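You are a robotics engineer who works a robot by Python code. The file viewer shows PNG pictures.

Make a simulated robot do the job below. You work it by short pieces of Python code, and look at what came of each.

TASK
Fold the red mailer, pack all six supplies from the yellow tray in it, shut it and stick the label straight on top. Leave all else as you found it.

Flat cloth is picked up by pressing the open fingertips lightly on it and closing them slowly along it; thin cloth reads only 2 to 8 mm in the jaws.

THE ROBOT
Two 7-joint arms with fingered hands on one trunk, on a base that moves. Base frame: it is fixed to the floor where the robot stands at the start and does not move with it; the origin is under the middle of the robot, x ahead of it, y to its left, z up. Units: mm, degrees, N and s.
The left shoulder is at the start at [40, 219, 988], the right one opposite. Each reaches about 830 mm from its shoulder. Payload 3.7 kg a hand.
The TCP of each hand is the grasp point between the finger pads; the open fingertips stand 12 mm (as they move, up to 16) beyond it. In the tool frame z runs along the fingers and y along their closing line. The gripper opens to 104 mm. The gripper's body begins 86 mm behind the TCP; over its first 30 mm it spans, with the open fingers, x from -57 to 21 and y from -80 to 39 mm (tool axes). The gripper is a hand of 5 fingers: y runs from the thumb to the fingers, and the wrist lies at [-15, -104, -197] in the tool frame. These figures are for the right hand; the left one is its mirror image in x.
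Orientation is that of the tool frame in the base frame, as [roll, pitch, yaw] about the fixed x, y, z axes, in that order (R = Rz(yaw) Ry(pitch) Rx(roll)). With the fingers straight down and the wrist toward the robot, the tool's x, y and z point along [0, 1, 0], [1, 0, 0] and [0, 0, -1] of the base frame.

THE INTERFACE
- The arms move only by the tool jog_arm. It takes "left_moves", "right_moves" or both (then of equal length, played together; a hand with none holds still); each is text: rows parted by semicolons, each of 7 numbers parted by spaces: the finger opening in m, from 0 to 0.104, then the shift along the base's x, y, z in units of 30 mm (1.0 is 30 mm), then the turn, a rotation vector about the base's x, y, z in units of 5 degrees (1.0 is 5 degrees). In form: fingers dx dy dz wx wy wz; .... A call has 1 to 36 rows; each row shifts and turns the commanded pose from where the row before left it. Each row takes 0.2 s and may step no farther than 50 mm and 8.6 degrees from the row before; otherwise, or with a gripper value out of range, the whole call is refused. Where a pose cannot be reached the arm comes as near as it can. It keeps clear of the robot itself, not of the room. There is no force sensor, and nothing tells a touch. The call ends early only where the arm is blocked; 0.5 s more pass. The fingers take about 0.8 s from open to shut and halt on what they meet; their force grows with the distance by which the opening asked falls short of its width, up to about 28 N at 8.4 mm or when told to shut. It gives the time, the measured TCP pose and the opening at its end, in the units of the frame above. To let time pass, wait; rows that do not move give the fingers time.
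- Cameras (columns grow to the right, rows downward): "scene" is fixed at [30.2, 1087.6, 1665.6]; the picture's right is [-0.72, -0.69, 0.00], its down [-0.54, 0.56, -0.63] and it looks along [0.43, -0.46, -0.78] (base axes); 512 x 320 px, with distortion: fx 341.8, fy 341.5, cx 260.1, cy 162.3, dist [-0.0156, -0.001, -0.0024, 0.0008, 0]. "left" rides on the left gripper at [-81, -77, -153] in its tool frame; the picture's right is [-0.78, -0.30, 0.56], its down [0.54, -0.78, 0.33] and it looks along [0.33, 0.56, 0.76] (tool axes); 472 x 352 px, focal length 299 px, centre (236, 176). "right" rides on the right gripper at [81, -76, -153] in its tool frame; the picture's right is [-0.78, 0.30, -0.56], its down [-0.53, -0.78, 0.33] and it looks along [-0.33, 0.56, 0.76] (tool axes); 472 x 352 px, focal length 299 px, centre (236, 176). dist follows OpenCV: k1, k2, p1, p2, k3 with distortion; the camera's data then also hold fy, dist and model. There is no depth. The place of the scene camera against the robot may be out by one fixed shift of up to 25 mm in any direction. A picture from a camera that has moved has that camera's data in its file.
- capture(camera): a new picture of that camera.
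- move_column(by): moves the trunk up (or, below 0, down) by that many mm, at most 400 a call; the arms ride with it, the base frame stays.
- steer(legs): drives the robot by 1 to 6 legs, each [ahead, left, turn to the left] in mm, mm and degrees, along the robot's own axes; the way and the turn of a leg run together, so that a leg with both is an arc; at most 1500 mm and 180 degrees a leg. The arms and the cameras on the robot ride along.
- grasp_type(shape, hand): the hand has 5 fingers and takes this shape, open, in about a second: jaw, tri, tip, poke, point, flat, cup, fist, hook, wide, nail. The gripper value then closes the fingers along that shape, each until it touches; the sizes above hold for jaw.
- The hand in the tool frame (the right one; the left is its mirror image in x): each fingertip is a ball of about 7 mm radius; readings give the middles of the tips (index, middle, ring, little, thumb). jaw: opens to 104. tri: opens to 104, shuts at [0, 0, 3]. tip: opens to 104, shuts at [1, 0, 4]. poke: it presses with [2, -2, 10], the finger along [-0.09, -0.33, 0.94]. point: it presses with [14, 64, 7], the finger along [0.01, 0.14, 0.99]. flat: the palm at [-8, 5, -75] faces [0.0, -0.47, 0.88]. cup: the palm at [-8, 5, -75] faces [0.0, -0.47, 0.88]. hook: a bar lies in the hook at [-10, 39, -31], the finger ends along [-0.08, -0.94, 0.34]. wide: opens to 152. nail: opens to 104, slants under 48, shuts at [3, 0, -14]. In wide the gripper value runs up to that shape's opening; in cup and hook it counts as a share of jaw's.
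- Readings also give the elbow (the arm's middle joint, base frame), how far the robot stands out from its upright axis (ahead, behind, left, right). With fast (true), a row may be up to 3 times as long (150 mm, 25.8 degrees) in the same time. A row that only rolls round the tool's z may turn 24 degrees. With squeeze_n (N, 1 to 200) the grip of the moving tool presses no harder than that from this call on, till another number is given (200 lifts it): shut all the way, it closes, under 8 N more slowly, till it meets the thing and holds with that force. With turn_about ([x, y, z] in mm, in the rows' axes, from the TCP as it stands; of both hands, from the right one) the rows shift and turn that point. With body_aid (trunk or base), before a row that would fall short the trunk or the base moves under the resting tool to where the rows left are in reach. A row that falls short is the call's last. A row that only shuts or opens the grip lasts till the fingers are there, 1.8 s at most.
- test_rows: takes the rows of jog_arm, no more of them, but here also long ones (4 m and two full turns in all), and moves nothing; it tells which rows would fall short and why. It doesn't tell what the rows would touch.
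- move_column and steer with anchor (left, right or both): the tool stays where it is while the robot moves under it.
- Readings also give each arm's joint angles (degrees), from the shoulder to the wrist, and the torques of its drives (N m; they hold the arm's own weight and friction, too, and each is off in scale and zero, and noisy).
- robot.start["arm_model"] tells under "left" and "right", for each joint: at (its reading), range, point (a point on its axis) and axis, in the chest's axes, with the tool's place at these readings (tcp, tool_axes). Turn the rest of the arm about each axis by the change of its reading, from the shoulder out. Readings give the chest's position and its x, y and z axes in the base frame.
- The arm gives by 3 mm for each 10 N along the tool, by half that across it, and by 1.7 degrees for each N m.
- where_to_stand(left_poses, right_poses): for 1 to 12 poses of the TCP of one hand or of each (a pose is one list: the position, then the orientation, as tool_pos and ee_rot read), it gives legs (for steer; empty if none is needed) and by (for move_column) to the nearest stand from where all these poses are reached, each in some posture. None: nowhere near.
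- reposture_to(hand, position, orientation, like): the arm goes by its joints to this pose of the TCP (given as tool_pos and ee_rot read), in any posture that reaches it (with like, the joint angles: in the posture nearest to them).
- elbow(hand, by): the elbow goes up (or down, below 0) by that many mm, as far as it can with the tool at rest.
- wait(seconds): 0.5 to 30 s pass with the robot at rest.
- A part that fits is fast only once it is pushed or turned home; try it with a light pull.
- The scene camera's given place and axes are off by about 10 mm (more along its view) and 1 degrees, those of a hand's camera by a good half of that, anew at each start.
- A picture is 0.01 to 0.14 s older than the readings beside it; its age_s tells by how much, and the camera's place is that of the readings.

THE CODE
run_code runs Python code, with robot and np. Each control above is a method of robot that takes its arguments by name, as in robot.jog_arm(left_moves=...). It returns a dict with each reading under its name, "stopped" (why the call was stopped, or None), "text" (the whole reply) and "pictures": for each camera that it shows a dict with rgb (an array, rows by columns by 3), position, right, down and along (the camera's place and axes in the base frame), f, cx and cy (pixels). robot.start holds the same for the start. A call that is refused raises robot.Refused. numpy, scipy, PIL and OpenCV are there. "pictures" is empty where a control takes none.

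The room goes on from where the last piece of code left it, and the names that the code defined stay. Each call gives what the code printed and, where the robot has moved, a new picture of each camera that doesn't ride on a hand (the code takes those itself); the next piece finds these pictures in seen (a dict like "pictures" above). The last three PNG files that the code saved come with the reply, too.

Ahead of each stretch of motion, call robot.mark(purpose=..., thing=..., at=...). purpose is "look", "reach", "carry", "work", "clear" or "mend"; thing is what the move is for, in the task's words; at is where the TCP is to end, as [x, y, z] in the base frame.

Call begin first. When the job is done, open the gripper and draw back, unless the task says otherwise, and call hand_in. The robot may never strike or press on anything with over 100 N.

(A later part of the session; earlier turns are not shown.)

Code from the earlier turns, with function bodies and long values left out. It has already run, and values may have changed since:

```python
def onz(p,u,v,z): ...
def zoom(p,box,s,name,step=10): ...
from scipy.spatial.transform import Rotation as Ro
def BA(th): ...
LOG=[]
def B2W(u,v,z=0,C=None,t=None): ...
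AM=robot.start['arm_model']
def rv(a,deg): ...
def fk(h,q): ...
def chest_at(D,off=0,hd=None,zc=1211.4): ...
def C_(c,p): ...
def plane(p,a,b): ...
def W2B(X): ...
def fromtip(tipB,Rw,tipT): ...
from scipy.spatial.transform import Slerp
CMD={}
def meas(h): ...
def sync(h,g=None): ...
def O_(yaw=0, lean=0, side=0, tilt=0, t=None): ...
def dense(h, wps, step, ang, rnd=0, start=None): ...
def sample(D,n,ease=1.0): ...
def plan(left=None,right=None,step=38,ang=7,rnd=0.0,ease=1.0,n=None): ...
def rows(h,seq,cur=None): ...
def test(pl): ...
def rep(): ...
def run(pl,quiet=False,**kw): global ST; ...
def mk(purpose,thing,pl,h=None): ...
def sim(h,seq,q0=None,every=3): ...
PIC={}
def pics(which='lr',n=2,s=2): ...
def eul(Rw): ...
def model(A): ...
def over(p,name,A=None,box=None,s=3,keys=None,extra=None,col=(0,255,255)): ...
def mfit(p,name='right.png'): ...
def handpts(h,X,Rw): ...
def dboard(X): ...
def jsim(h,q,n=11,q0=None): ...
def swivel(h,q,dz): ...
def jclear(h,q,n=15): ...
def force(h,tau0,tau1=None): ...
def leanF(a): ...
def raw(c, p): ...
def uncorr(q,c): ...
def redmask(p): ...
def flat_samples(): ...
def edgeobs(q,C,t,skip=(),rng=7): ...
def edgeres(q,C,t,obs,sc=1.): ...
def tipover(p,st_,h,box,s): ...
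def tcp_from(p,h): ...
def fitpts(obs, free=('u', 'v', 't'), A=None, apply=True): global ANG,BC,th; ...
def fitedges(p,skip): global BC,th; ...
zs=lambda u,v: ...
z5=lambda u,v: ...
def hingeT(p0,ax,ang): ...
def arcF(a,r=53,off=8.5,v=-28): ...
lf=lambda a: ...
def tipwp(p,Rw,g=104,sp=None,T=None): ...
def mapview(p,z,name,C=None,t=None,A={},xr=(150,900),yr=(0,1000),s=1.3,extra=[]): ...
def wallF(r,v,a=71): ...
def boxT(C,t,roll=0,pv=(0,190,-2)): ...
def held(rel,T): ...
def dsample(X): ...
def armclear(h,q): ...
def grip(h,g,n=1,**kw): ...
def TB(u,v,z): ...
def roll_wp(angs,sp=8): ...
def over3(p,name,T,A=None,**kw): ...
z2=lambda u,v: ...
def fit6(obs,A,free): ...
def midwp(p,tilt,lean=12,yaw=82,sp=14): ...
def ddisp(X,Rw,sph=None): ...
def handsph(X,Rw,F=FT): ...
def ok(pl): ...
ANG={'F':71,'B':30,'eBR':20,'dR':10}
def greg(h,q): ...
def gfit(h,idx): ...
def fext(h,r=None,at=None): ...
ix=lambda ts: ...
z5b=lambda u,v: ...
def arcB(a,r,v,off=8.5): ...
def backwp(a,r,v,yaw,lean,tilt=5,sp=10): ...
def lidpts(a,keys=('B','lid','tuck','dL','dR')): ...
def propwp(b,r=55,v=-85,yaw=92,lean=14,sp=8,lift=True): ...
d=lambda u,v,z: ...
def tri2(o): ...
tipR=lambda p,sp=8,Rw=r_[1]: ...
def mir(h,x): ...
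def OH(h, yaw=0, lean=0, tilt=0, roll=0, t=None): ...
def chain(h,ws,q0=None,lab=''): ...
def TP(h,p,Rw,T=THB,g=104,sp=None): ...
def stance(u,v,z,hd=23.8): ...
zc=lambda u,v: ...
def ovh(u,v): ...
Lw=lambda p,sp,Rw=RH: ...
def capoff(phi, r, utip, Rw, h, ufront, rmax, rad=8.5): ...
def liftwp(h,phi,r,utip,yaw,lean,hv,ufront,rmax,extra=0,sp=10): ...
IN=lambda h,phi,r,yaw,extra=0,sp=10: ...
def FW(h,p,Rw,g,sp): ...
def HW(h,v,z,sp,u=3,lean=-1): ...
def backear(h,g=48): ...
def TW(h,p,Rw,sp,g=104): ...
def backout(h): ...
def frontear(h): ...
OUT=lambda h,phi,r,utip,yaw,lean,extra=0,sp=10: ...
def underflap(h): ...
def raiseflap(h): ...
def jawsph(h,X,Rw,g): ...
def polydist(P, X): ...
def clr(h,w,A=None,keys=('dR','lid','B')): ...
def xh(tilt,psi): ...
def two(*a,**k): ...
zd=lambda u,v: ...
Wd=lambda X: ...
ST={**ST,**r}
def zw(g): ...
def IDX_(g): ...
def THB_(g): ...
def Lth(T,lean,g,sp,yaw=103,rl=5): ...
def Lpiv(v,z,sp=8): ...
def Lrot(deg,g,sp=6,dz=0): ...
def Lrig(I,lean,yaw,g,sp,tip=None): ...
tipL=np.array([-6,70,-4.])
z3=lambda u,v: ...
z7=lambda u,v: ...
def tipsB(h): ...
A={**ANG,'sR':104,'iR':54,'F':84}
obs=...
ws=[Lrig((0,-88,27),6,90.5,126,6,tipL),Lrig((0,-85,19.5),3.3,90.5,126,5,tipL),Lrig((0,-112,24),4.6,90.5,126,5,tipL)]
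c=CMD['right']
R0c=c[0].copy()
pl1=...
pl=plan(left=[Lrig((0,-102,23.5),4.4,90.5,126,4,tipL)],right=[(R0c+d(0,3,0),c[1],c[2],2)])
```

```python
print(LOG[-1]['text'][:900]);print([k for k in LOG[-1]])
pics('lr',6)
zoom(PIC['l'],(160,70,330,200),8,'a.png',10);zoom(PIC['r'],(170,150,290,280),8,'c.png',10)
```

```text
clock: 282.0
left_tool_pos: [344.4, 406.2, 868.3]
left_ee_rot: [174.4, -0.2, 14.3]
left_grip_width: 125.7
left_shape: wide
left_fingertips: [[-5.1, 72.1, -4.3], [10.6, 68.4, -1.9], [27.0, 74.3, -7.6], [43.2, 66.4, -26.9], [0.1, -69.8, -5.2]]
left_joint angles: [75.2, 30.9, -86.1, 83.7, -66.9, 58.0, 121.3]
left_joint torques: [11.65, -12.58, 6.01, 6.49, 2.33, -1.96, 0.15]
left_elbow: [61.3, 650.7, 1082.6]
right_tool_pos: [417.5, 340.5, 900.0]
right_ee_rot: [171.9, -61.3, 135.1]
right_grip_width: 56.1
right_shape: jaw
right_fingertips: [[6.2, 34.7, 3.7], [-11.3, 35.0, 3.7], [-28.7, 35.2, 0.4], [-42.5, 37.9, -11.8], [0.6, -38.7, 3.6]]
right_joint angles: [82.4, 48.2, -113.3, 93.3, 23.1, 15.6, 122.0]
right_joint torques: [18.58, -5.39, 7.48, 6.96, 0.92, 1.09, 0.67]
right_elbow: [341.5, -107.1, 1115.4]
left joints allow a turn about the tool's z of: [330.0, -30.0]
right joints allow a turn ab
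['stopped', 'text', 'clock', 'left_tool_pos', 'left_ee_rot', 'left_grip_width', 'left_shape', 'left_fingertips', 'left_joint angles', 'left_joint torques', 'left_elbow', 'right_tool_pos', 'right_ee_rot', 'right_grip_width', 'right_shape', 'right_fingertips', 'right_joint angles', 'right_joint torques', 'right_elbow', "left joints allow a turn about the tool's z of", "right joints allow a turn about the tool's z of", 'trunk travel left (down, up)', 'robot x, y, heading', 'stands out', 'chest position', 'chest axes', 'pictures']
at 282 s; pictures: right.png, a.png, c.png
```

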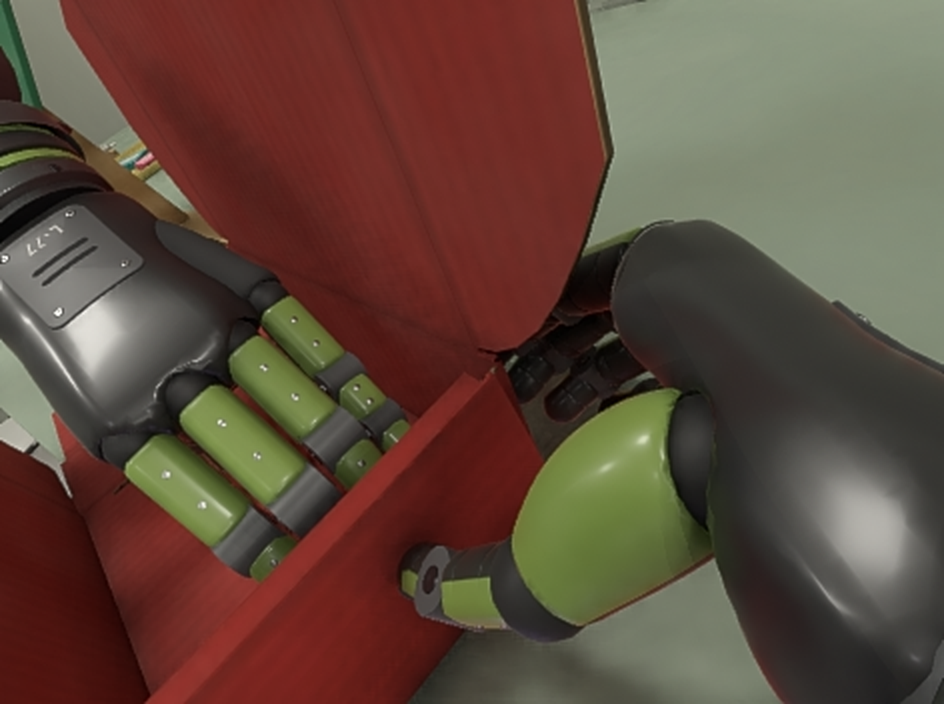

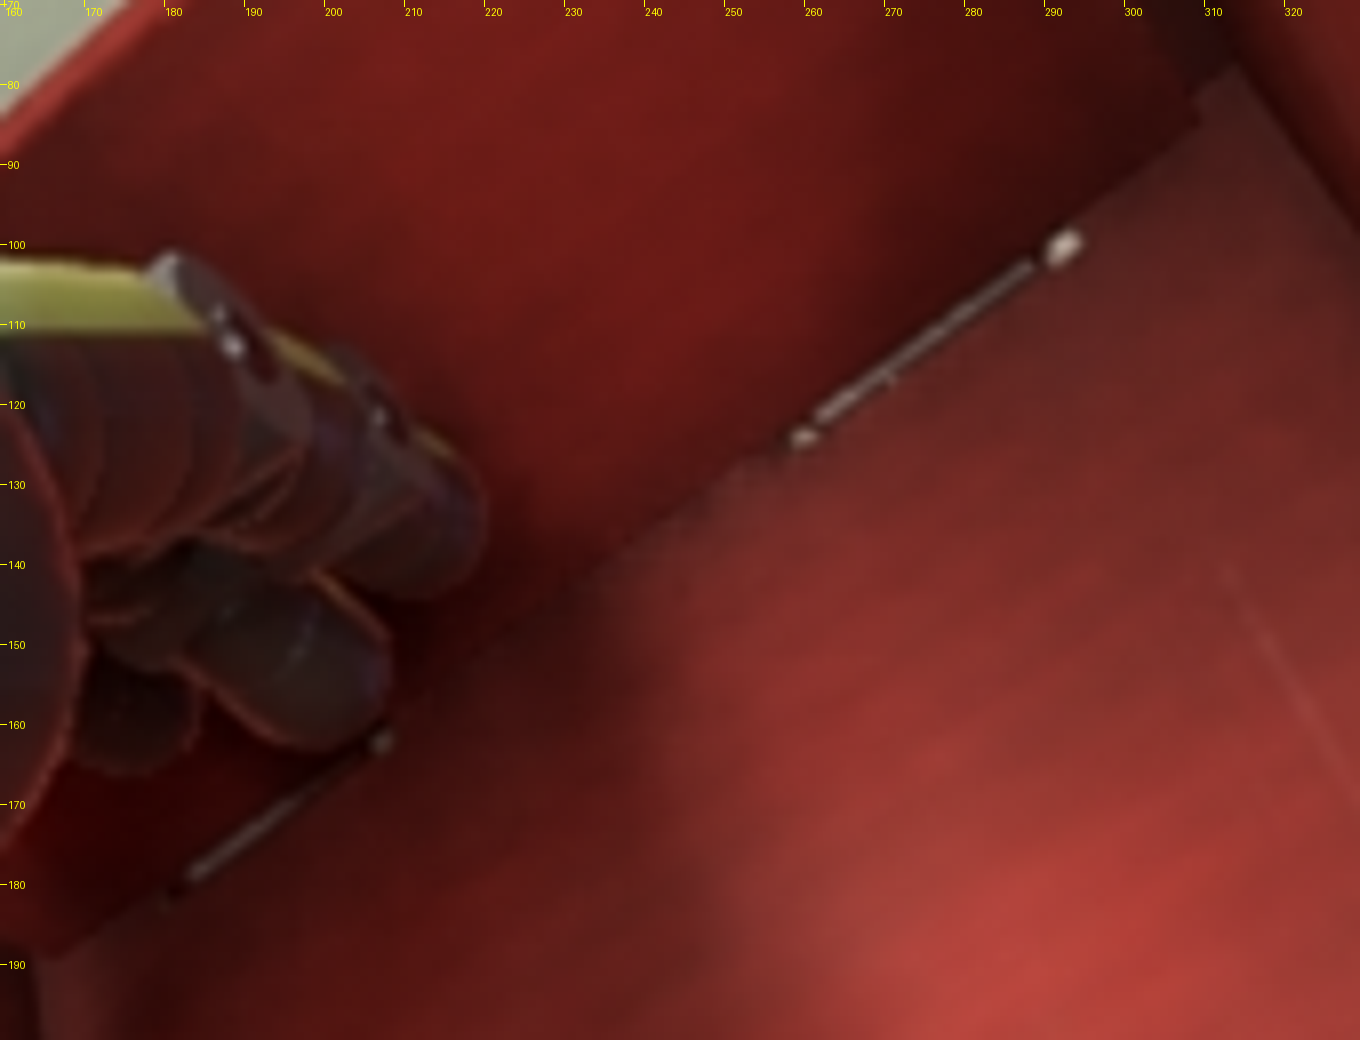

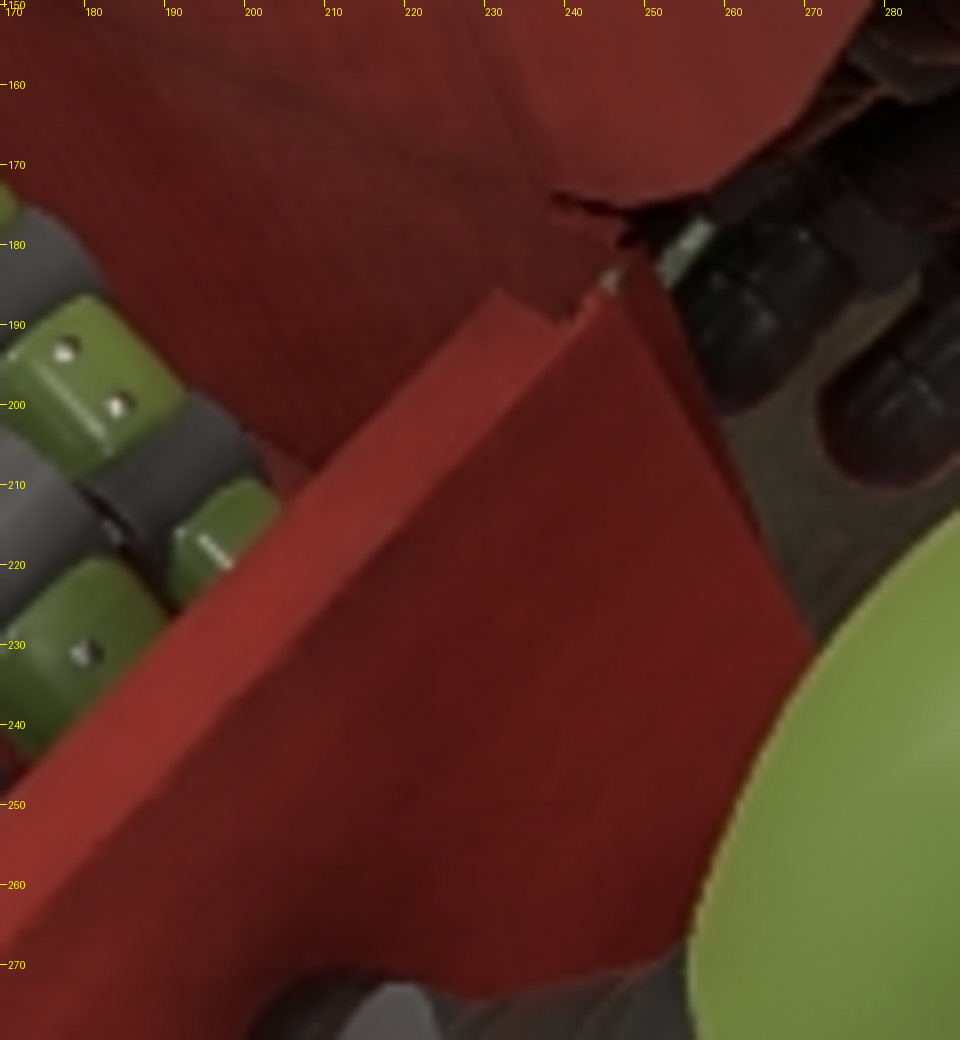

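```python
c=CMD['right']
pl=plan(left=[Lrig((1,-103,20.5),4.2,90.5,126,3,tipL)],right=[(c[0]+d(0,0,-1.5),c[1],c[2],2)]);mk('work','right inner wall of the red mailer',pl,'left');run(pl);print(fext('left'),fext('right'))
c=CMD['right']
pl=plan(left=[Lrig((2,-88,24),4.2,90.5,126,7,tipL)],right=[(c[0]+d(0,-11,1.5),c[1],c[2],5)]);mk('clear','right side wall of the red mailer',pl,'left');run(pl)
print(fext('left'),fext('right'));pics('lrs',4);zoom(PIC['l'],(160,70,330,200),8,'a.png',10)
```

```text
t 283.1
left wide tcpB [  9.6 -24.9  12.3] err [2.  8.7 1. ] [-1.7 -0.5  0.7] w 127.0 idx [  4.1 -94.   23.1] thb [10.  45.5  8.4] q [ 75  31 -86  83 -67  58 121] elb [-205.  284.  228.]
right jaw tcpB [  63.8 -105.7   46.2] err [-0.5 -8.7  1. ] [-0.7  0.2  1.2] w 55.5 idx [ 92.7 -86.1  52.2] thb [  29.  -117.2   42.7] q [  82   48 -114   93   23   16  122] elb [-116. -522.  261.]
[-0.29786318 20.41232393 10.77336802] [ -3.08214969 -19.75196471   1.79446684]
t 284.4
left wide tcpB [ 11.5 -14.3  12.2] err [ 2.9  4.2 -2.6] [-0.3  0.   0.6] w 129.1 idx [  5.9 -83.7  21.3] thb [11.6 56.5 11.1] q [ 76  32 -86  83 -67  59 121] elb [-207.  284.  233.]
right jaw tcpB [  63.2 -108.5   47. ] err [-1.1 -0.5  0.3] [-0.2  0.1  0.5] w 50.0 idx [ 92.9 -88.2  52.6] thb [  35.6 -115.2   47.1] q [  81   49 -112   94   23   15  121] elb [-122. -525.  260.]
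[1.0662779  4.96737378 1.27220202] [-1.37103531 -3.41689731 -1.08307146]
at 284 s; pictures: scene, right.png, scene.png, a.png
```

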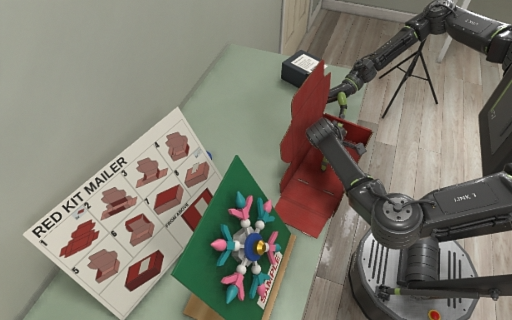

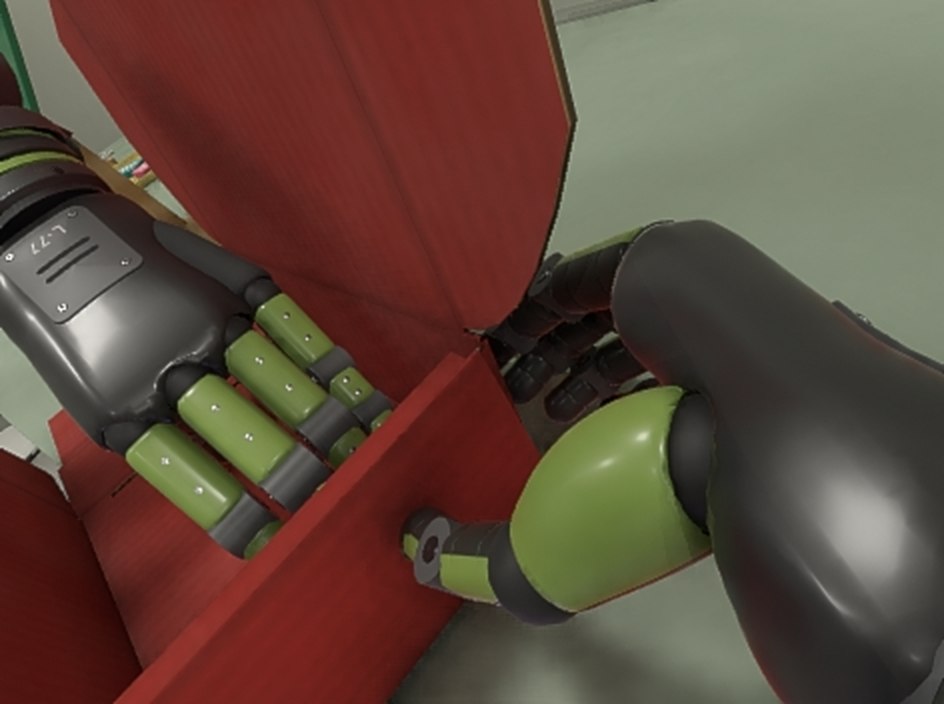

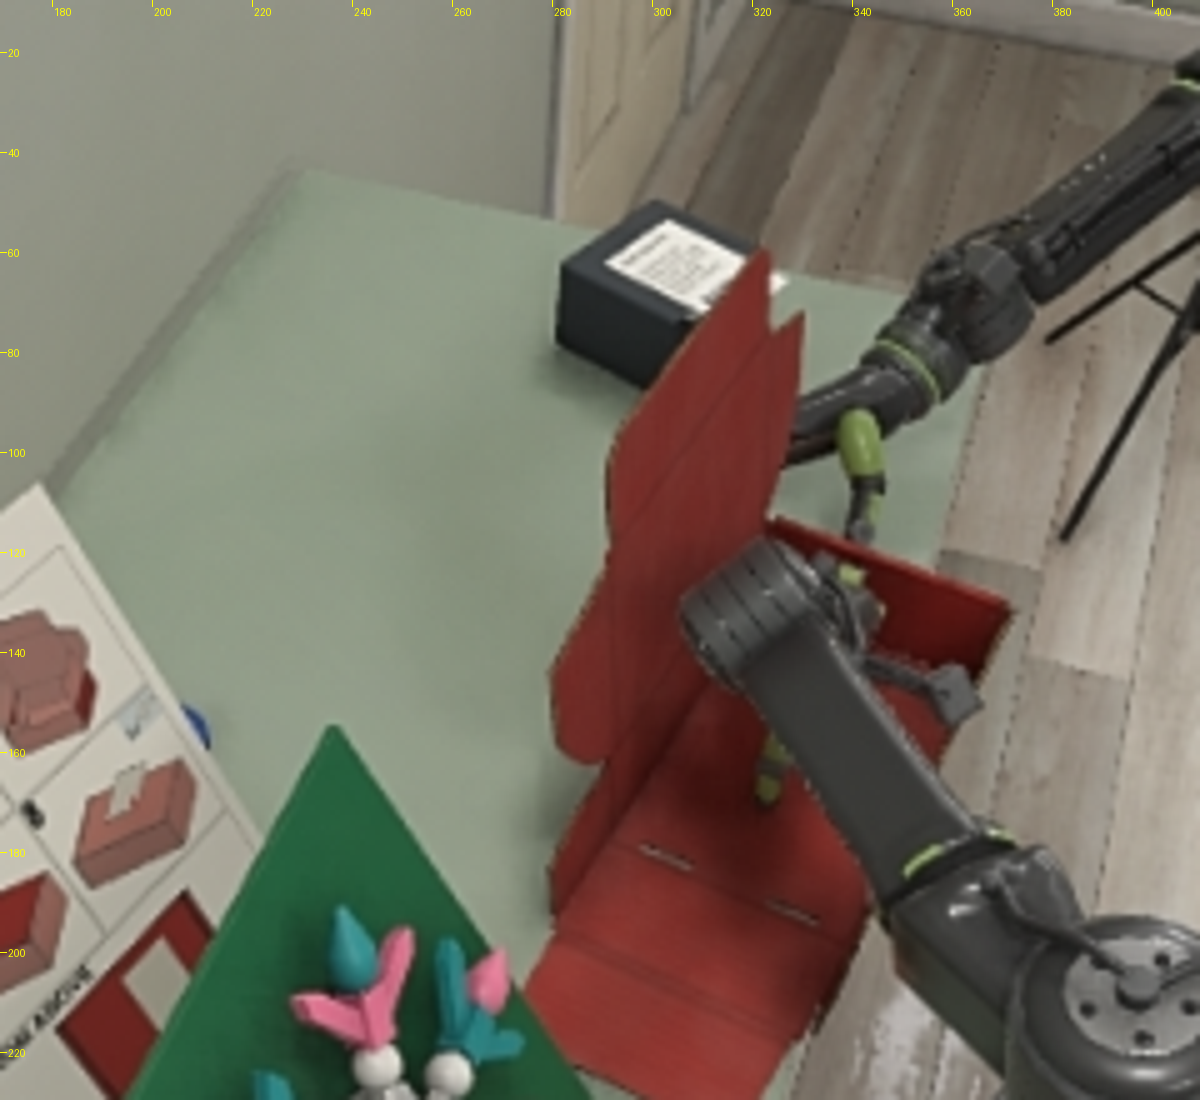

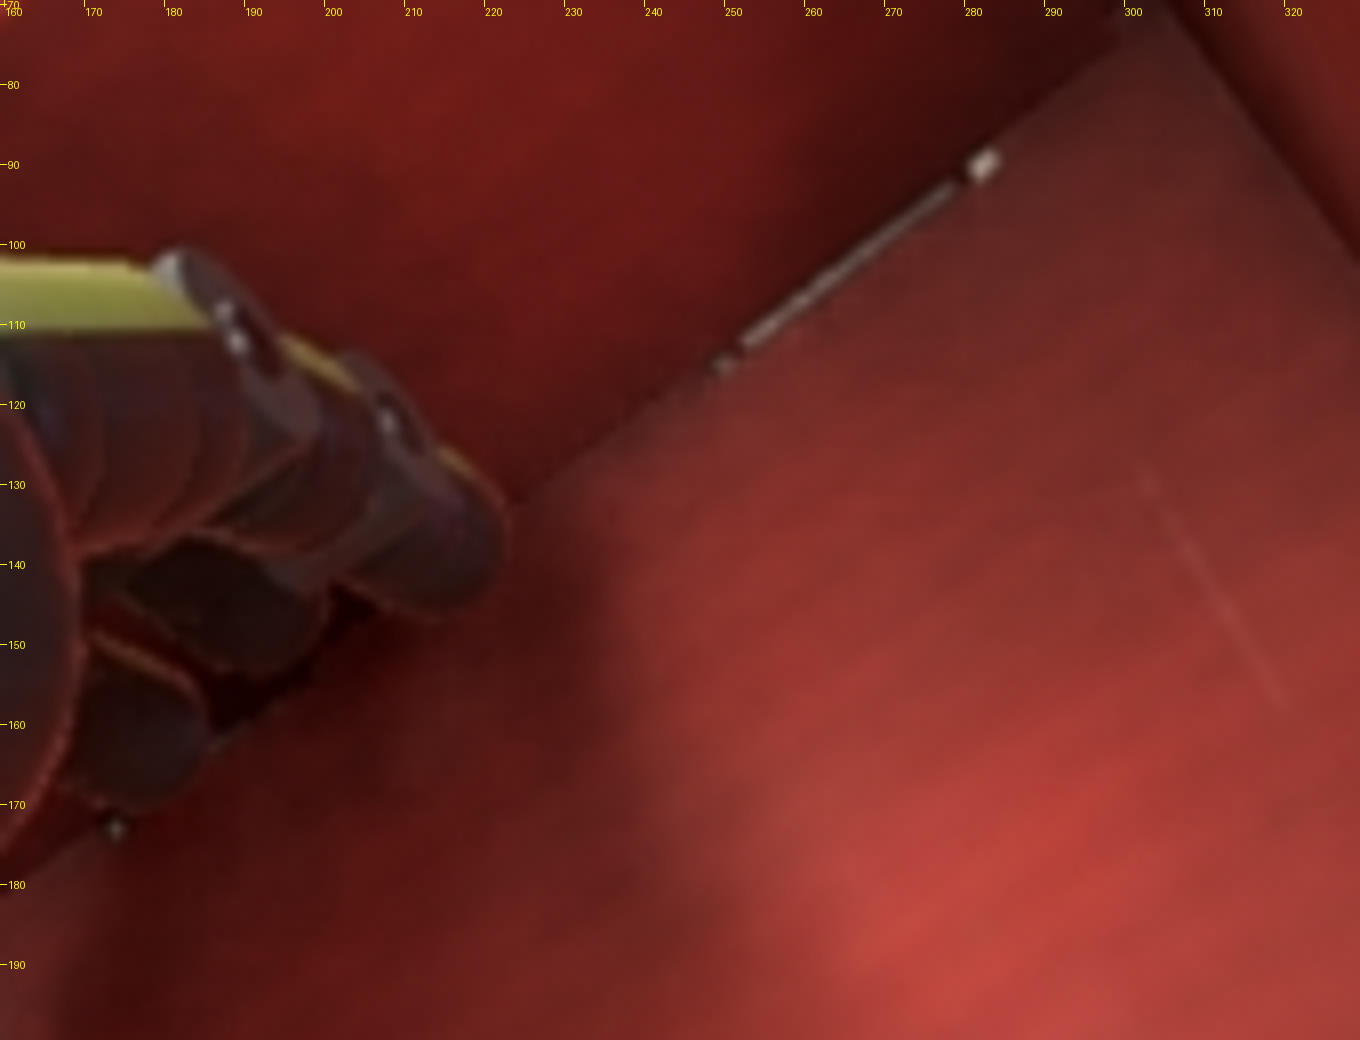

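```python
A={**ANG,'oR':90,'sR':90,'iR':90,'F':84,'B':86,'lid':-2}
obs=[(PIC['l'],(-55,-110,0),np.array([282.5,90.])),(PIC['l'],(-26,-110,0),np.array([250,115.])),(PIC['l'],(55,-110,0),np.array([174,173.])),(PIC['r'],('oR',2),z2(477,347)),(PIC['r'],('dR',4),z2(573,121)),(PIC['r'],('lid',0),z2(466,331)),(PIC['s'],('oR',1),zs(1009,603)),(PIC['s'],(40.5,111.5,0),zs(666,857)),(PIC['s'],(-40.5,111.5,0),zs(793,912))]
fitpts(obs,free=('u','v','t','lid','oR','B'),A=A,apply=True);rep();print(tipsB('left'));print(tipsB('right'))
over(PIC['l'],'a.png',s=3);over(PIC['s'],'c.png',box=(260,50,400,250),s=6)
for u,v in((-76,-117),(-76,0),(-76,117),(-78,169),(-71,240)): print(u,v,ovh(u,v))
```

```text
{'u': np.float64(0.3), 'v': np.float64(8.0), 't': np.float64(2.1), 'lid': np.float64(0.9), 'oR': np.float64(89.6), 'B': np.float64(83.3)} res [-1.7  2.7  0.1  2.6  1.7  4.6 -0.4  1.9  0.6  0.8  0.9  1.3  0.1 -0.4
  3.   0.8  3.2  0.1]
pose [327.8 435.1 853.6] 16.23
left wide tcpB [ 10.4 -22.7  12.2] err [ 3.   4.1 -2.6] [-0.3  0.   0.6] w 129.1 idx [  2.3 -91.9  21.3] thb [13.1 48.1 11.1] q [ 76  32 -86  83 -67  59 121] elb [-197.  283.  233.]
right jaw tcpB [  58.6 -118.7   47. ] err [-1.1 -0.4  0.3] [-0.2  0.1  0.5] w 50.0 idx [ 89.1 -99.5  52.6] thb [  30.8 -124.4   47.1] q [  81   49 -112   94   23   15  121] elb [-142. -528.  260.]
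[[  2.3 -91.9  21.3]
 [ 19.9 -98.6  24.4]
 [ 36.  -94.   24.4]
 [ 51.3 -88.3  44.3]
 [ 13.1  48.1  11.1]]
[[  89.1  -99.5   52.6]
 [  92.7 -107.8   37.9]
 [  97.8 -117.7   24.1]
 [ 107.  -132.7   17.9]
 [  30.8 -124.4   47.1]]
-76 -117 46.4
-76 0 31.0
-76 117 15.7
-78 169 10.8
-71 240 -5.4
at 284 s; pictures: a.png, c.png
```

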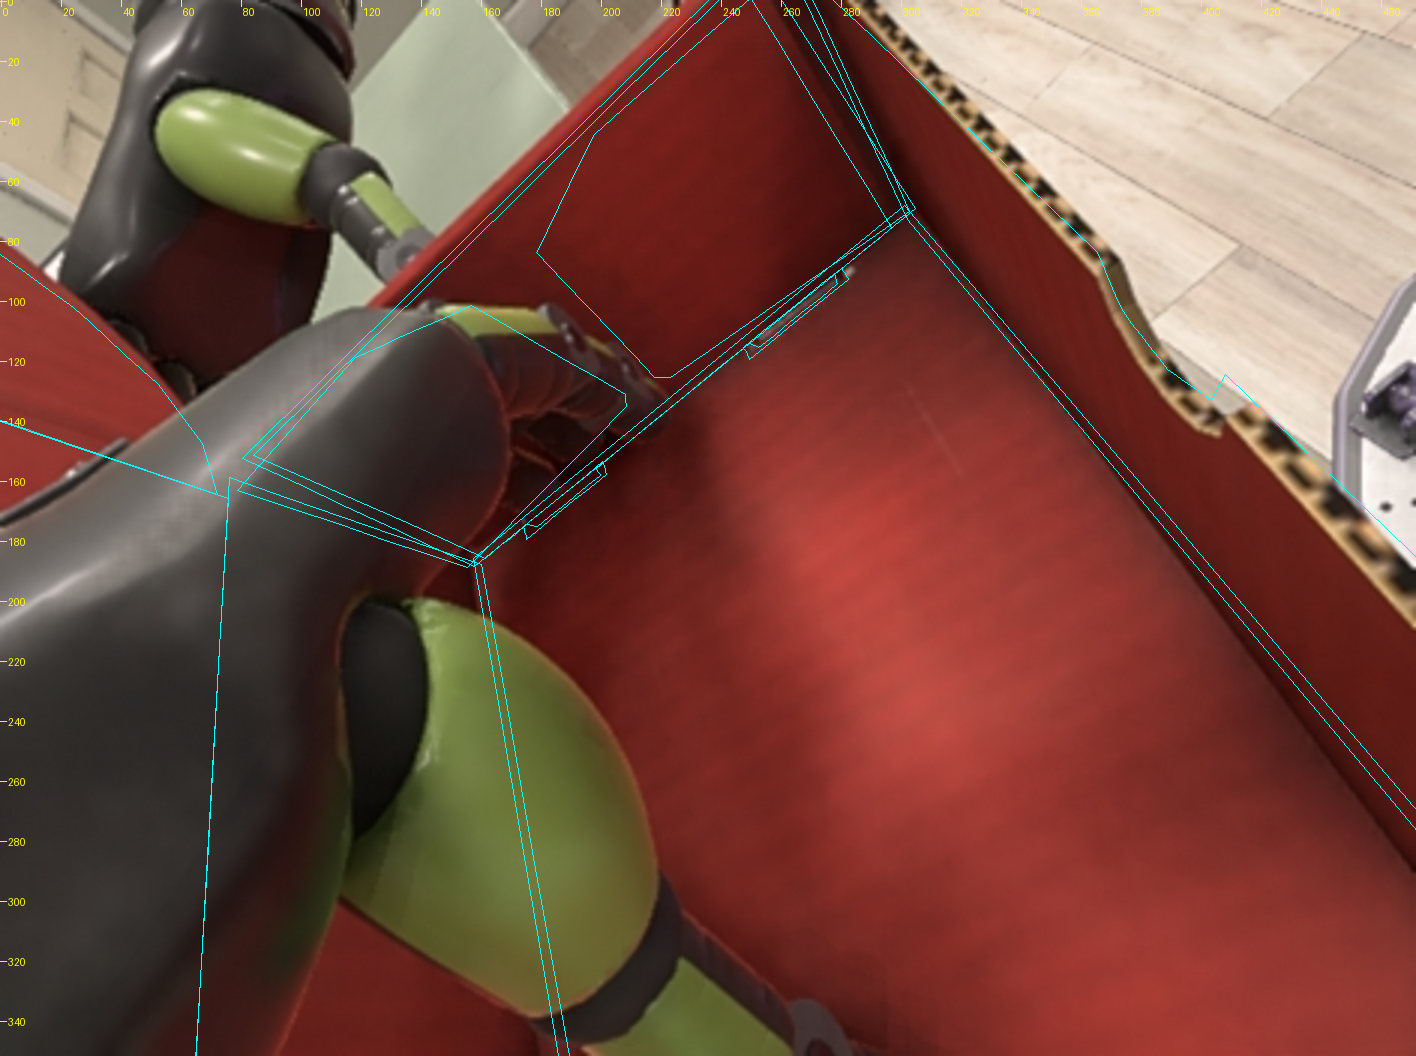

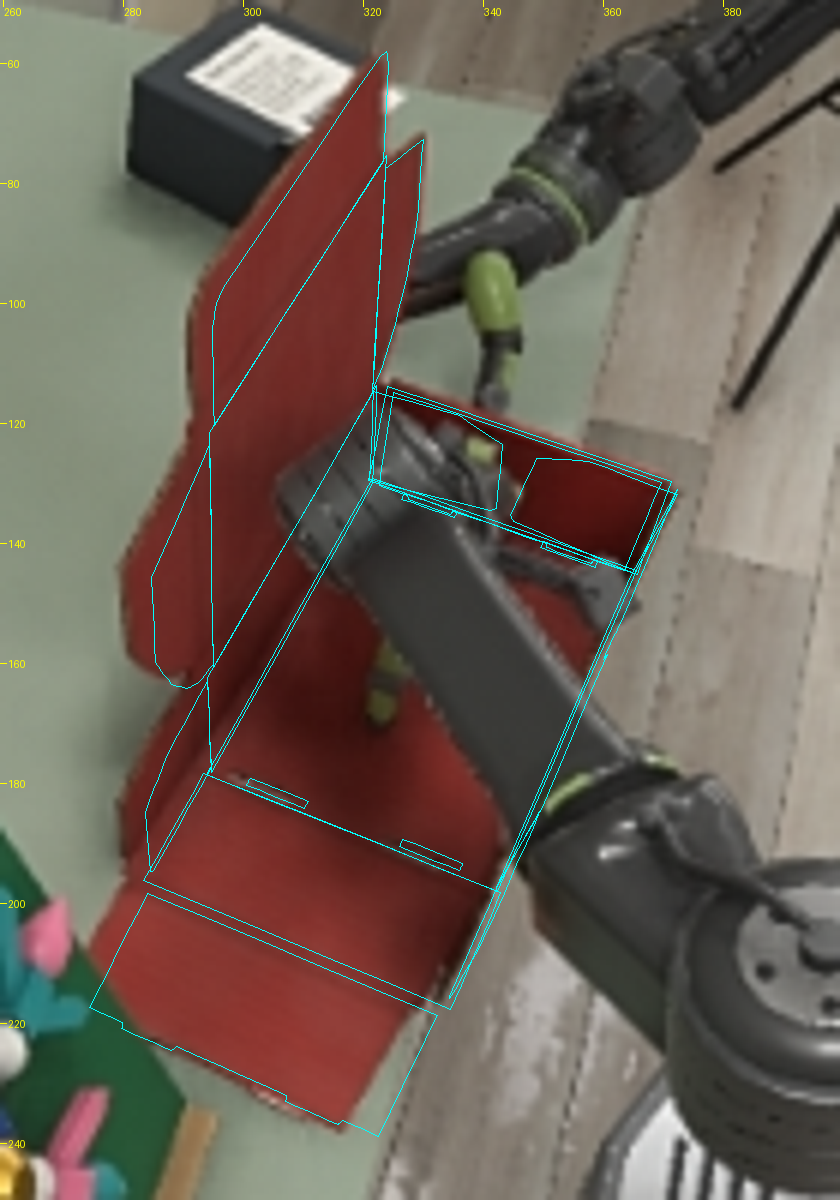

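```python
obs2=obs+[(PIC['s'],('iL',1),np.array([260+343/6-.5,50+1130/6-.5]))]
T_,A_=fit6(obs2,{**ANG,'B':86,'lid':0},('lid','B','oR'))
```

```text
[ 3.4  1.8  4.4  0.1  1.3 -2.8  0.6 83.9 89.4] [-0.6  0.1 -0.   0.1  0.6  1.2 -0.4  0.9 -0.3 -0.5  0.4  0.6  0.3 -0.5
  0.4 -1.1  0.2 -1.2 -0.3 -1.1  0.  -0.  -0. ]
at 284 s; pictures: none, as the robot has not moved
```

```python
BC=T_[0].copy();BC[2]=853.6;th=np.arctan2(T_[1][1,0],T_[1][0,0]);ANG.update(B=84,lid=0.6,oR=90);print(BC,np.degrees(th));rep();print(tipsB('left'))
rx,ry,rh=ST['robot x, y, heading'];fw=np.array([np.cos(np.radians(rh)),np.sin(np.radians(rh)),0]);lf=np.array([-fw[1],fw[0],0]);R_=np.array([rx,ry,0])
print('box in robot frame',(BC-R_)@fw,(BC-R_)@lf)
def boxat(left,t,ov,pt=(-78,169)):
    t=np.radians(t);C=R_+lf*left+fw*470;C[2]=853.6;X=C+BA(t)@np.array([*pt,0]);o=431-(0.915*X[0]+0.403*X[1]);return C+np.array([.915,.403,0])*(o-ov),t
BC0,th0=BC.copy(),th
BC1,th1=boxat(-55,32,40);print(BC1,W2B(BC1))
BC,th=BC1,th1
for u,v in((-76,-117),(-76,0),(-76,117),(-78,169),(-71,240)): print(u,v,ovh(u,v))
print('disp',W2B(np.array([610,230,900])).round(),W2B(np.array([580,205,927])).round(),W2B(np.array([581,129,927])).round(),'board',W2B(np.array([261,713,850])).round(),W2B(np.array([389,773,1120])).round())
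q=chain('left',[IN('left',0,50,25,4),IN('left',45,52,33),IN('left',112,57,45)],q0=[40,30,-40,100,0,0,60])
q=chain('left',backear('left')[::3]+frontear('left')[::3]+underflap('left')[3:]+raiseflap('left'),q0=q)
chain('right',[HW('right',-99,0,10),HW('right',35,0,10)],q0=[70,35,-80,85,-60,60,110])
BC,th=BC0,th0
```

```text
[330.60264757 437.81307419 853.6       ] 13.406131758098645
left wide tcpB [  8.1 -24.2  12.2] err [ 2.8  4.3 -2.6] [-0.3 -0.   0.6] w 129.1 idx [  3.5 -93.6  21.3] thb [ 7.3 46.7 11. ] q [ 76  32 -86  83 -67  59 121] elb [-214.  271.  233.]
right jaw tcpB [  61.1 -117.7   47. ] err [-1.1 -0.5  0.3] [-0.2  0.1  0.5] w 50.0 idx [ 90.5 -97.   52.6] thb [  33.6 -124.7   47. ] q [  81   49 -112   94   23   15  121] elb [-119. -537.  260.]
[[  3.5 -93.6  21.3]
 [ 21.4 -99.5  24.4]
 [ 37.3 -94.1  24.4]
 [ 52.2 -87.6  44.2]
 [  7.3  46.7  11. ]]
box in robot frame 473.35532260276756 63.92933187014977
[390.82673178 334.38250288 853.6       ] [  34.60245677 -114.57527389    0.        ]
-76 -117 -2.9
-76 0 13.8
-76 117 30.6
-78 169 40.0
-71 240 43.2
disp [ 131. -205.   46.] [  92. -210.   73.] [  52. -275.   73.] board [ 91. 390.  -4.] [231. 373. 266.]
 l [-18. 224.  11.] [-18  32 -16 127 -29 -17  52] e0 elb [-444.  505.   38.] wr [-210.  330.   58.] smp 312
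 l [-21. 217.  72.] [-10  49 -20 134 -18 -22  57] e0 elb [-387.  570.   89.] wr [-196.  349.  119.] smp 314
 l [-26. 152. 102.] [ 11  52 -37 134  -5 -23  53] e0 elb [-312.  570.  108.] wr [-170.  317.  149.] smp 310
 l [ 86. 183.  40.] [ 60  36 -65 105  32 -85  64] e0 elb [-142.  471.  177.] wr [-27. 206. 231.] smp 244
 l [ 14. 158.  40.] [ 76  37 -88 119  37 -86  87] e0 elb [-122.  474.  240.] wr [-99. 181. 231.] smp 275
 l [16. 95. 42.] [ 76  29 -89 114  34 -84  84] e0 elb [-106.  429.  232.] wr [-103.  136.  227.] smp 263
 l [-70. 131. 111.] [ 62  57 -71 140  37 -51  47] e0 elb [-197.  564.  220.] wr [-164.  275.  255.] smp 334
 l [-36. 136.  63.] [ 39  51 -62 136  11 -54  54] e0 elb [-228.  550.  145.] wr [-168.  266.  188.] smp 330
 l [ 17. 112.  69.] [ 29  24 -51 127 -13 -80  52] e0 elb [-231.  428.   51.] wr [-163.  176.  184.] smp 318
 l [-15.  60.  71.] [ 19   0 -47 122 -32 -88  38] e0 elb [-289.  304.    7.] wr [-196.  100.  197.] smp 386
 l [-77. 177.  70.] [-12  44 -32 142 -36 -34  63] e0 elb [-402.  553.   71.] wr [-256.  302.  116.] smp 377
 l [-73. 172.  18.] [-19  33 -32 130 -70 -27  84] e0 elb [-451.  508.   41.] wr [-267.  280.   45.] smp 377
 l [-27. 155.  17.] [ -7  32 -37 124 -62 -30  80] e0 elb [-398.  496.   29.] wr [-222.  262.   45.] smp 341
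 l [-28. 162.  44.] [ -5  38 -36 129 -52 -30  76] e0 elb [-384.  519.   44.] wr [-217.  279.   71.] smp 335
 l [-22. 145.  84.] [  9  49 -40 131 -27 -23  68] e0 elb [-320.  559.   92.] wr [-176.  304.  119.] smp 306
 l [ -5. 118.  99.] [ 35  56 -58 118  -6   0  65] e0 elb [-247.  569.  153.] wr [-95. 319. 138.] smp 240
 l [  5.  92. 101.] [ 56  51 -74 100 -10  27  76] e0 elb [-189.  541.  185.] wr [-11. 312. 140.] smp 173
 r [ 3. 99.  0.] [ 78  18 -91  78 -74  56 133] e0 elb [-175. -220.  238.] wr [ 18.  -2. 199.] smp 414
 r [  3. -35.   0.] [ 76  35 -87  80 -70  63 118] e0 elb [-224. -298.  235.] wr [  18. -136.  199.] smp 541
at 284 s; pictures: none, as the robot has not moved
```

```python
def pclr(h,seq,A=None,keys=None,every=1,skip=0):
    M=model({**ANG,**(A or {})});keys=keys or [k for k in M if not k.startswith('sl')];out={}
    for i,w in list(enumerate(seq))[skip::every]:
        S=jawsph(h,w[0],w[1],w[2]);X=np.array([W2B(p) for p,_ in S]);r_=np.array([r for _,r in S]);P=np.array([p for p,_ in S])
        ds={k:(polydist(M[k],X)-r_-1.5).min() for k in keys};ds['disp']=ddisp(None,None,S)
        on=0.915*P[:,0]+0.403*P[:,1]-431;ds['tab']=(np.hypot(np.maximum(0,-on),np.maximum(0,P[:,2]-850.5))-r_).min();ds['smp']=dsample(P[::4])-30
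        for k,v in ds.items():
            if k not in out or v<out[k][0]: out[k]=(v,i)
    print(h,len(seq),{k:(round(float(v)),i) for k,(v,i) in out.items() if v<40})
def inframe(C,t,f):
    global BC,th
    s=BC,th;BC,th=C,t
    try: return f()
    finally: BC,th=s
BC1,th1=boxat(-40,32,40)
Lh=inframe(BC1,th1,lambda:TW('left',(-125,-232,105),OH('left',42,42),34))
cL=CMD['left'];cR=CMD['right']
wl=[(cL[0]+d(0,14,2),cL[1],118,10),(B2W(0,0,60),OH('left',88,6),112,22),(B2W(-22,25,112),OH('left',75,15),106,30),Lh]
Rp=OH('right',90,0)
wr=[(cR[0]+d(2,-14,0),cR[1],58,10),(cR[0]+d(-4,-48,3),cR[1],60,18),(B2W(18,-168,68),Slerp([0,1],Ro.from_matrix([cR[1],Rp]))(.2).as_matrix(),60,22),(B2W(0,-150,105),Slerp([0,1],Ro.from_matrix([cR[1],Rp]))(.65).as_matrix(),56,24),(B2W(-3,-116,104),Rp,50,22)]
pl=plan(left=wl,right=wr,rnd=.5);pclr('left',pl['left'],skip=1);pclr('right',pl['right'],skip=1);sim('right',pl['right']);sim('left',pl['left']);test(pl)
```

```text
left 17 {'base': (2, 1), 'F': (18, 9), 'B': (21, 1), 'lid': (21, 1), 'tuck': (35, 1), 'eFL': (32, 9), 'dL': (33, 1), 'eFR': (21, 1), 'eBR': (20, 1), 'oR': (24, 1), 'iR': (21, 1), 'tab': (7, 1)}
right 17 {'base': (30, 1), 'B': (3, 1), 'lid': (12, 1), 'eFR': (38, 14), 'eBR': (3, 1), 'oR': (6, 1), 'iR': (11, 1), 'dR': (1, 9), 'tab': (14, 1)}
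   0 [  81   49 -112   94   25   15  120] e0 elb [-117. -540.  260.] wr [  34. -332.  118.]
   3 [  84   55 -115   96   18   19  124] e0 elb [-136. -567.  271.] wr [  29. -372.  125.]
   6 [  97   56 -123  103   -2   20  132] e0 elb [-139. -571.  311.] wr [  19. -365.  175.]
   9 [ 107   51 -127  104  -20   25  139] e0 elb [-126. -551.  350.] wr [  28. -333.  228.]
   12 [ 112   45 -126  105  -37   30  145] e0 elb [-114. -523.  380.] wr [  26. -288.  273.]
   15 [ 113   37 -122  104  -53   35  149] e0 elb [ -97. -483.  396.] wr [  15. -230.  298.]
   16 [ 112   36 -120  104  -57   36  150] e0 elb [ -94. -478.  394.] wr [  12. -221.  301.]
   0 [ 76  32 -87  83 -66  60 120] e0 elb [-212.  272.  236.] wr [ 20.  95. 205.]
   3 [ 79  37 -86  87 -63  61 121] e0 elb [-226.  293.  255.] wr [ 12. 122. 237.]
   6 [ 84  51 -87 101 -57  49 130] e0 elb [-284.  344.  281.] wr [-46. 173. 272.]
   9 [ 90  66 -98 120 -67  26 145] e0 elb [-357.  379.  300.] wr [-135.  190.  263.]
   11 [ 70  74 -79 131 -99  21 172] e7 elb [-408.  388.  271.] wr [-193.  190.  252.]
   12 [  16   60  -18  137 -110   41  172] e8 elb [-442.  355.  152.] wr [-220.  187.  246.]
   14 [   2    8   15  144 -122   83  157] e15 elb [-431.  130.  -10.] wr [-264.  179.  227.]
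   15 [  -2    2   19  144 -125   82  156] e45 elb [-450.   92.  -15.] wr [-275.  178.  204.]
   16 [  -5   -1   19  144 -127   81  155] e61 elb [-463.   76.  -15.] wr [-281.  176.  192.]
TEST 17 left hand would fall short: row 15, 16, 17 (row 15: joint 4 at its end (1 is at the shoulder); short by 6.0 mm and 3.0 degrees; the last pose is in reach with the trunk moved by -250.0 mm; with body_aid the robot looks for a place from which the rows are in reach)
left fingertips at the last pose, as now bent (base frame): [[245.0, 458.0, 1049.0], [251.0, 475.0, 1054.0], [250.0, 492.0, 1052.0], [236.0, 509.0, 1064.0], [142.0, 482.0, 955.0]]
right fingertips at the last pose, as now bent (base frame): [[338.0, 358.0, 954.0], [355.0, 361.0, 954.0], [371.0, 365.0, 958.0], [384.0, 371.0, 970.0], [355.0, 296.0, 955.0]]
at 284 s; pictures: scene
```

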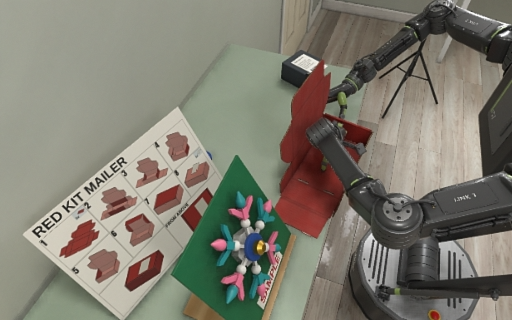

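```python
Lh=inframe(BC1,th1,lambda:TW('left',(-72,-290,112),OH('left',62,30),30))
wl=[(cL[0]+d(0,14,3),cL[1],118,10),(B2W(4,10,60),OH('left',90,6),112,22),(B2W(-5,50,118),OH('left',86,14),106,30),Lh]
SL=Slerp([0,1],Ro.from_matrix([cR[1],Rp]))
wr=[(cR[0]+d(3,-14,0),cR[1],58,10),(cR[0]+d(-4,-48,2),cR[1],58,18),(B2W(8,-170,58),SL(.12).as_matrix(),56,22),(B2W(-14,-155,100),SL(.55).as_matrix(),52,24),(B2W(-8,-116,104),Rp,50,22)]
pl=plan(left=wl,right=wr,rnd=.5);pclr('left',pl['left'],skip=1);pclr('right',pl['right'],skip=1);sim('right',pl['right']);sim('left',pl['left']);test(pl)
```

```text
left 18 {'base': (1, 1), 'F': (34, 12), 'B': (21, 1), 'lid': (21, 1), 'tuck': (34, 2), 'eFL': (32, 13), 'dL': (32, 2), 'eFR': (18, 1), 'eBR': (18, 1), 'oR': (21, 1), 'iR': (18, 1), 'tab': (5, 1)}
right 18 {'base': (30, 1), 'B': (4, 1), 'lid': (12, 1), 'eFR': (34, 9), 'eBR': (3, 1), 'oR': (7, 1), 'iR': (12, 1), 'dR': (14, 1), 'tab': (14, 1)}
   0 [  81   49 -112   94   25   15  120] e0 elb [-117. -540.  260.] wr [  34. -332.  118.]
   3 [  83   55 -114   96   19   19  123] e0 elb [-137. -567.  268.] wr [  27. -372.  122.]
   6 [  92   59 -121  106    4   17  127] e0 elb [-149. -582.  297.] wr [  -0. -371.  156.]
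   9 [ 106   54 -129  108  -14   21  136] e0 elb [-135. -563.  344.] wr [  10. -344.  212.]
   12 [ 114   47 -130  108  -30   25  142] e0 elb [-121. -533.  381.] wr [  14. -303.  259.]
   15 [ 116   38 -127  106  -45   30  146] e0 elb [-104. -493.  403.] wr [  13. -248.  289.]
   17 [ 115   35 -123  105  -55   34  149] e0 elb [ -96. -476.  403.] wr [   7. -221.  301.]
   0 [ 76  32 -87  83 -66  60 120] e0 elb [-211.  272.  236.] wr [ 20.  94. 205.]
   3 [ 78  35 -86  84 -63  62 118] e0 elb [-221.  287.  249.] wr [ 19. 120. 227.]
   6 [ 82  42 -84  86 -55  64 116] e0 elb [-244.  313.  269.] wr [ 10. 166. 264.]
   9 [ 83  53 -84  95 -50  58 118] e0 elb [-294.  350.  279.] wr [-33. 216. 282.]
   12 [ 82  67 -85 110 -51  42 126] e0 elb [-367.  381.  285.] wr [-109.  242.  275.]
   15 [ 79  81 -86 123 -57  27 136] e0 elb [-442.  393.  292.] wr [-183.  256.  267.]
   17 [ 74  88 -82 129 -62  20 143] e0 elb [-478.  392.  297.] wr [-219.  258.  263.]
TEST 18 every row is in reach
left fingertips at the last pose, as now bent (base frame): [[261.0, 497.0, 1035.0], [274.0, 511.0, 1040.0], [278.0, 527.0, 1038.0], [274.0, 547.0, 1053.0], [158.0, 563.0, 965.0]]
right fingertips at the last pose, as now bent (base frame): [[333.0, 357.0, 954.0], [350.0, 360.0, 954.0], [366.0, 364.0, 958.0], [379.0, 370.0, 970.0], [350.0, 295.0, 955.0]]
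at 284 s; pictures: scene
```

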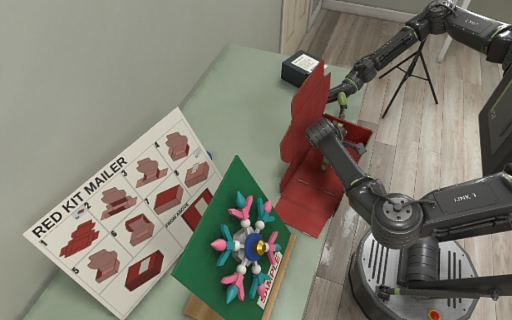

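```python
Lh=(B2W(-40,95,118),OH('left',82,16),104,30)
wl=[(cL[0]+d(0,14,5),cL[1],122,10),(B2W(4,10,60),OH('left',90,6),114,22),(B2W(-8,50,108),OH('left',86,12),106,28),Lh]
pl=plan(left=wl,right=wr,rnd=.5);pclr('left',pl['left'],skip=2);inframe(BC1,th1,lambda:pclr('left',pl['left'][-1:]));ok(pl)
mk('reach','right side wall of the red mailer',pl,'right');run(pl);pics('lrs',2)
```

```text
left 18 {'base': (2, 2), 'B': (21, 2), 'lid': (21, 2), 'tuck': (34, 3), 'eFL': (38, 17), 'dL': (32, 3), 'eFR': (17, 2), 'eBR': (16, 2), 'oR': (20, 2), 'iR': (17, 2), 'dR': (39, 2), 'tab': (7, 2)}
left 1 {}
t 289.2
left wide tcpB [-41.4  96.4 116.6] err [-1.4  1.4 -1.4] [ 0.1  0.3 -0.1] w 103.6 idx [-39.2  42.1 128.2] thb [-49.3 152.9  98.1] q [ 76  57 -75  95 -51  66 116] elb [-320.  361.  262.]
right jaw tcpB [ -10.4 -115.2  104.1] err [-2.4  0.8  0.1] [ 0.   0.1 -0.1] w 50.8 idx [-16.  -81.9  99.6] thb [ -10.6 -147.9  101.2] q [ 129   25 -143  106  -18   24  121] elb [-118. -427.  473.]
at 289 s; pictures: scene, left.png, right.png, scene.png
```

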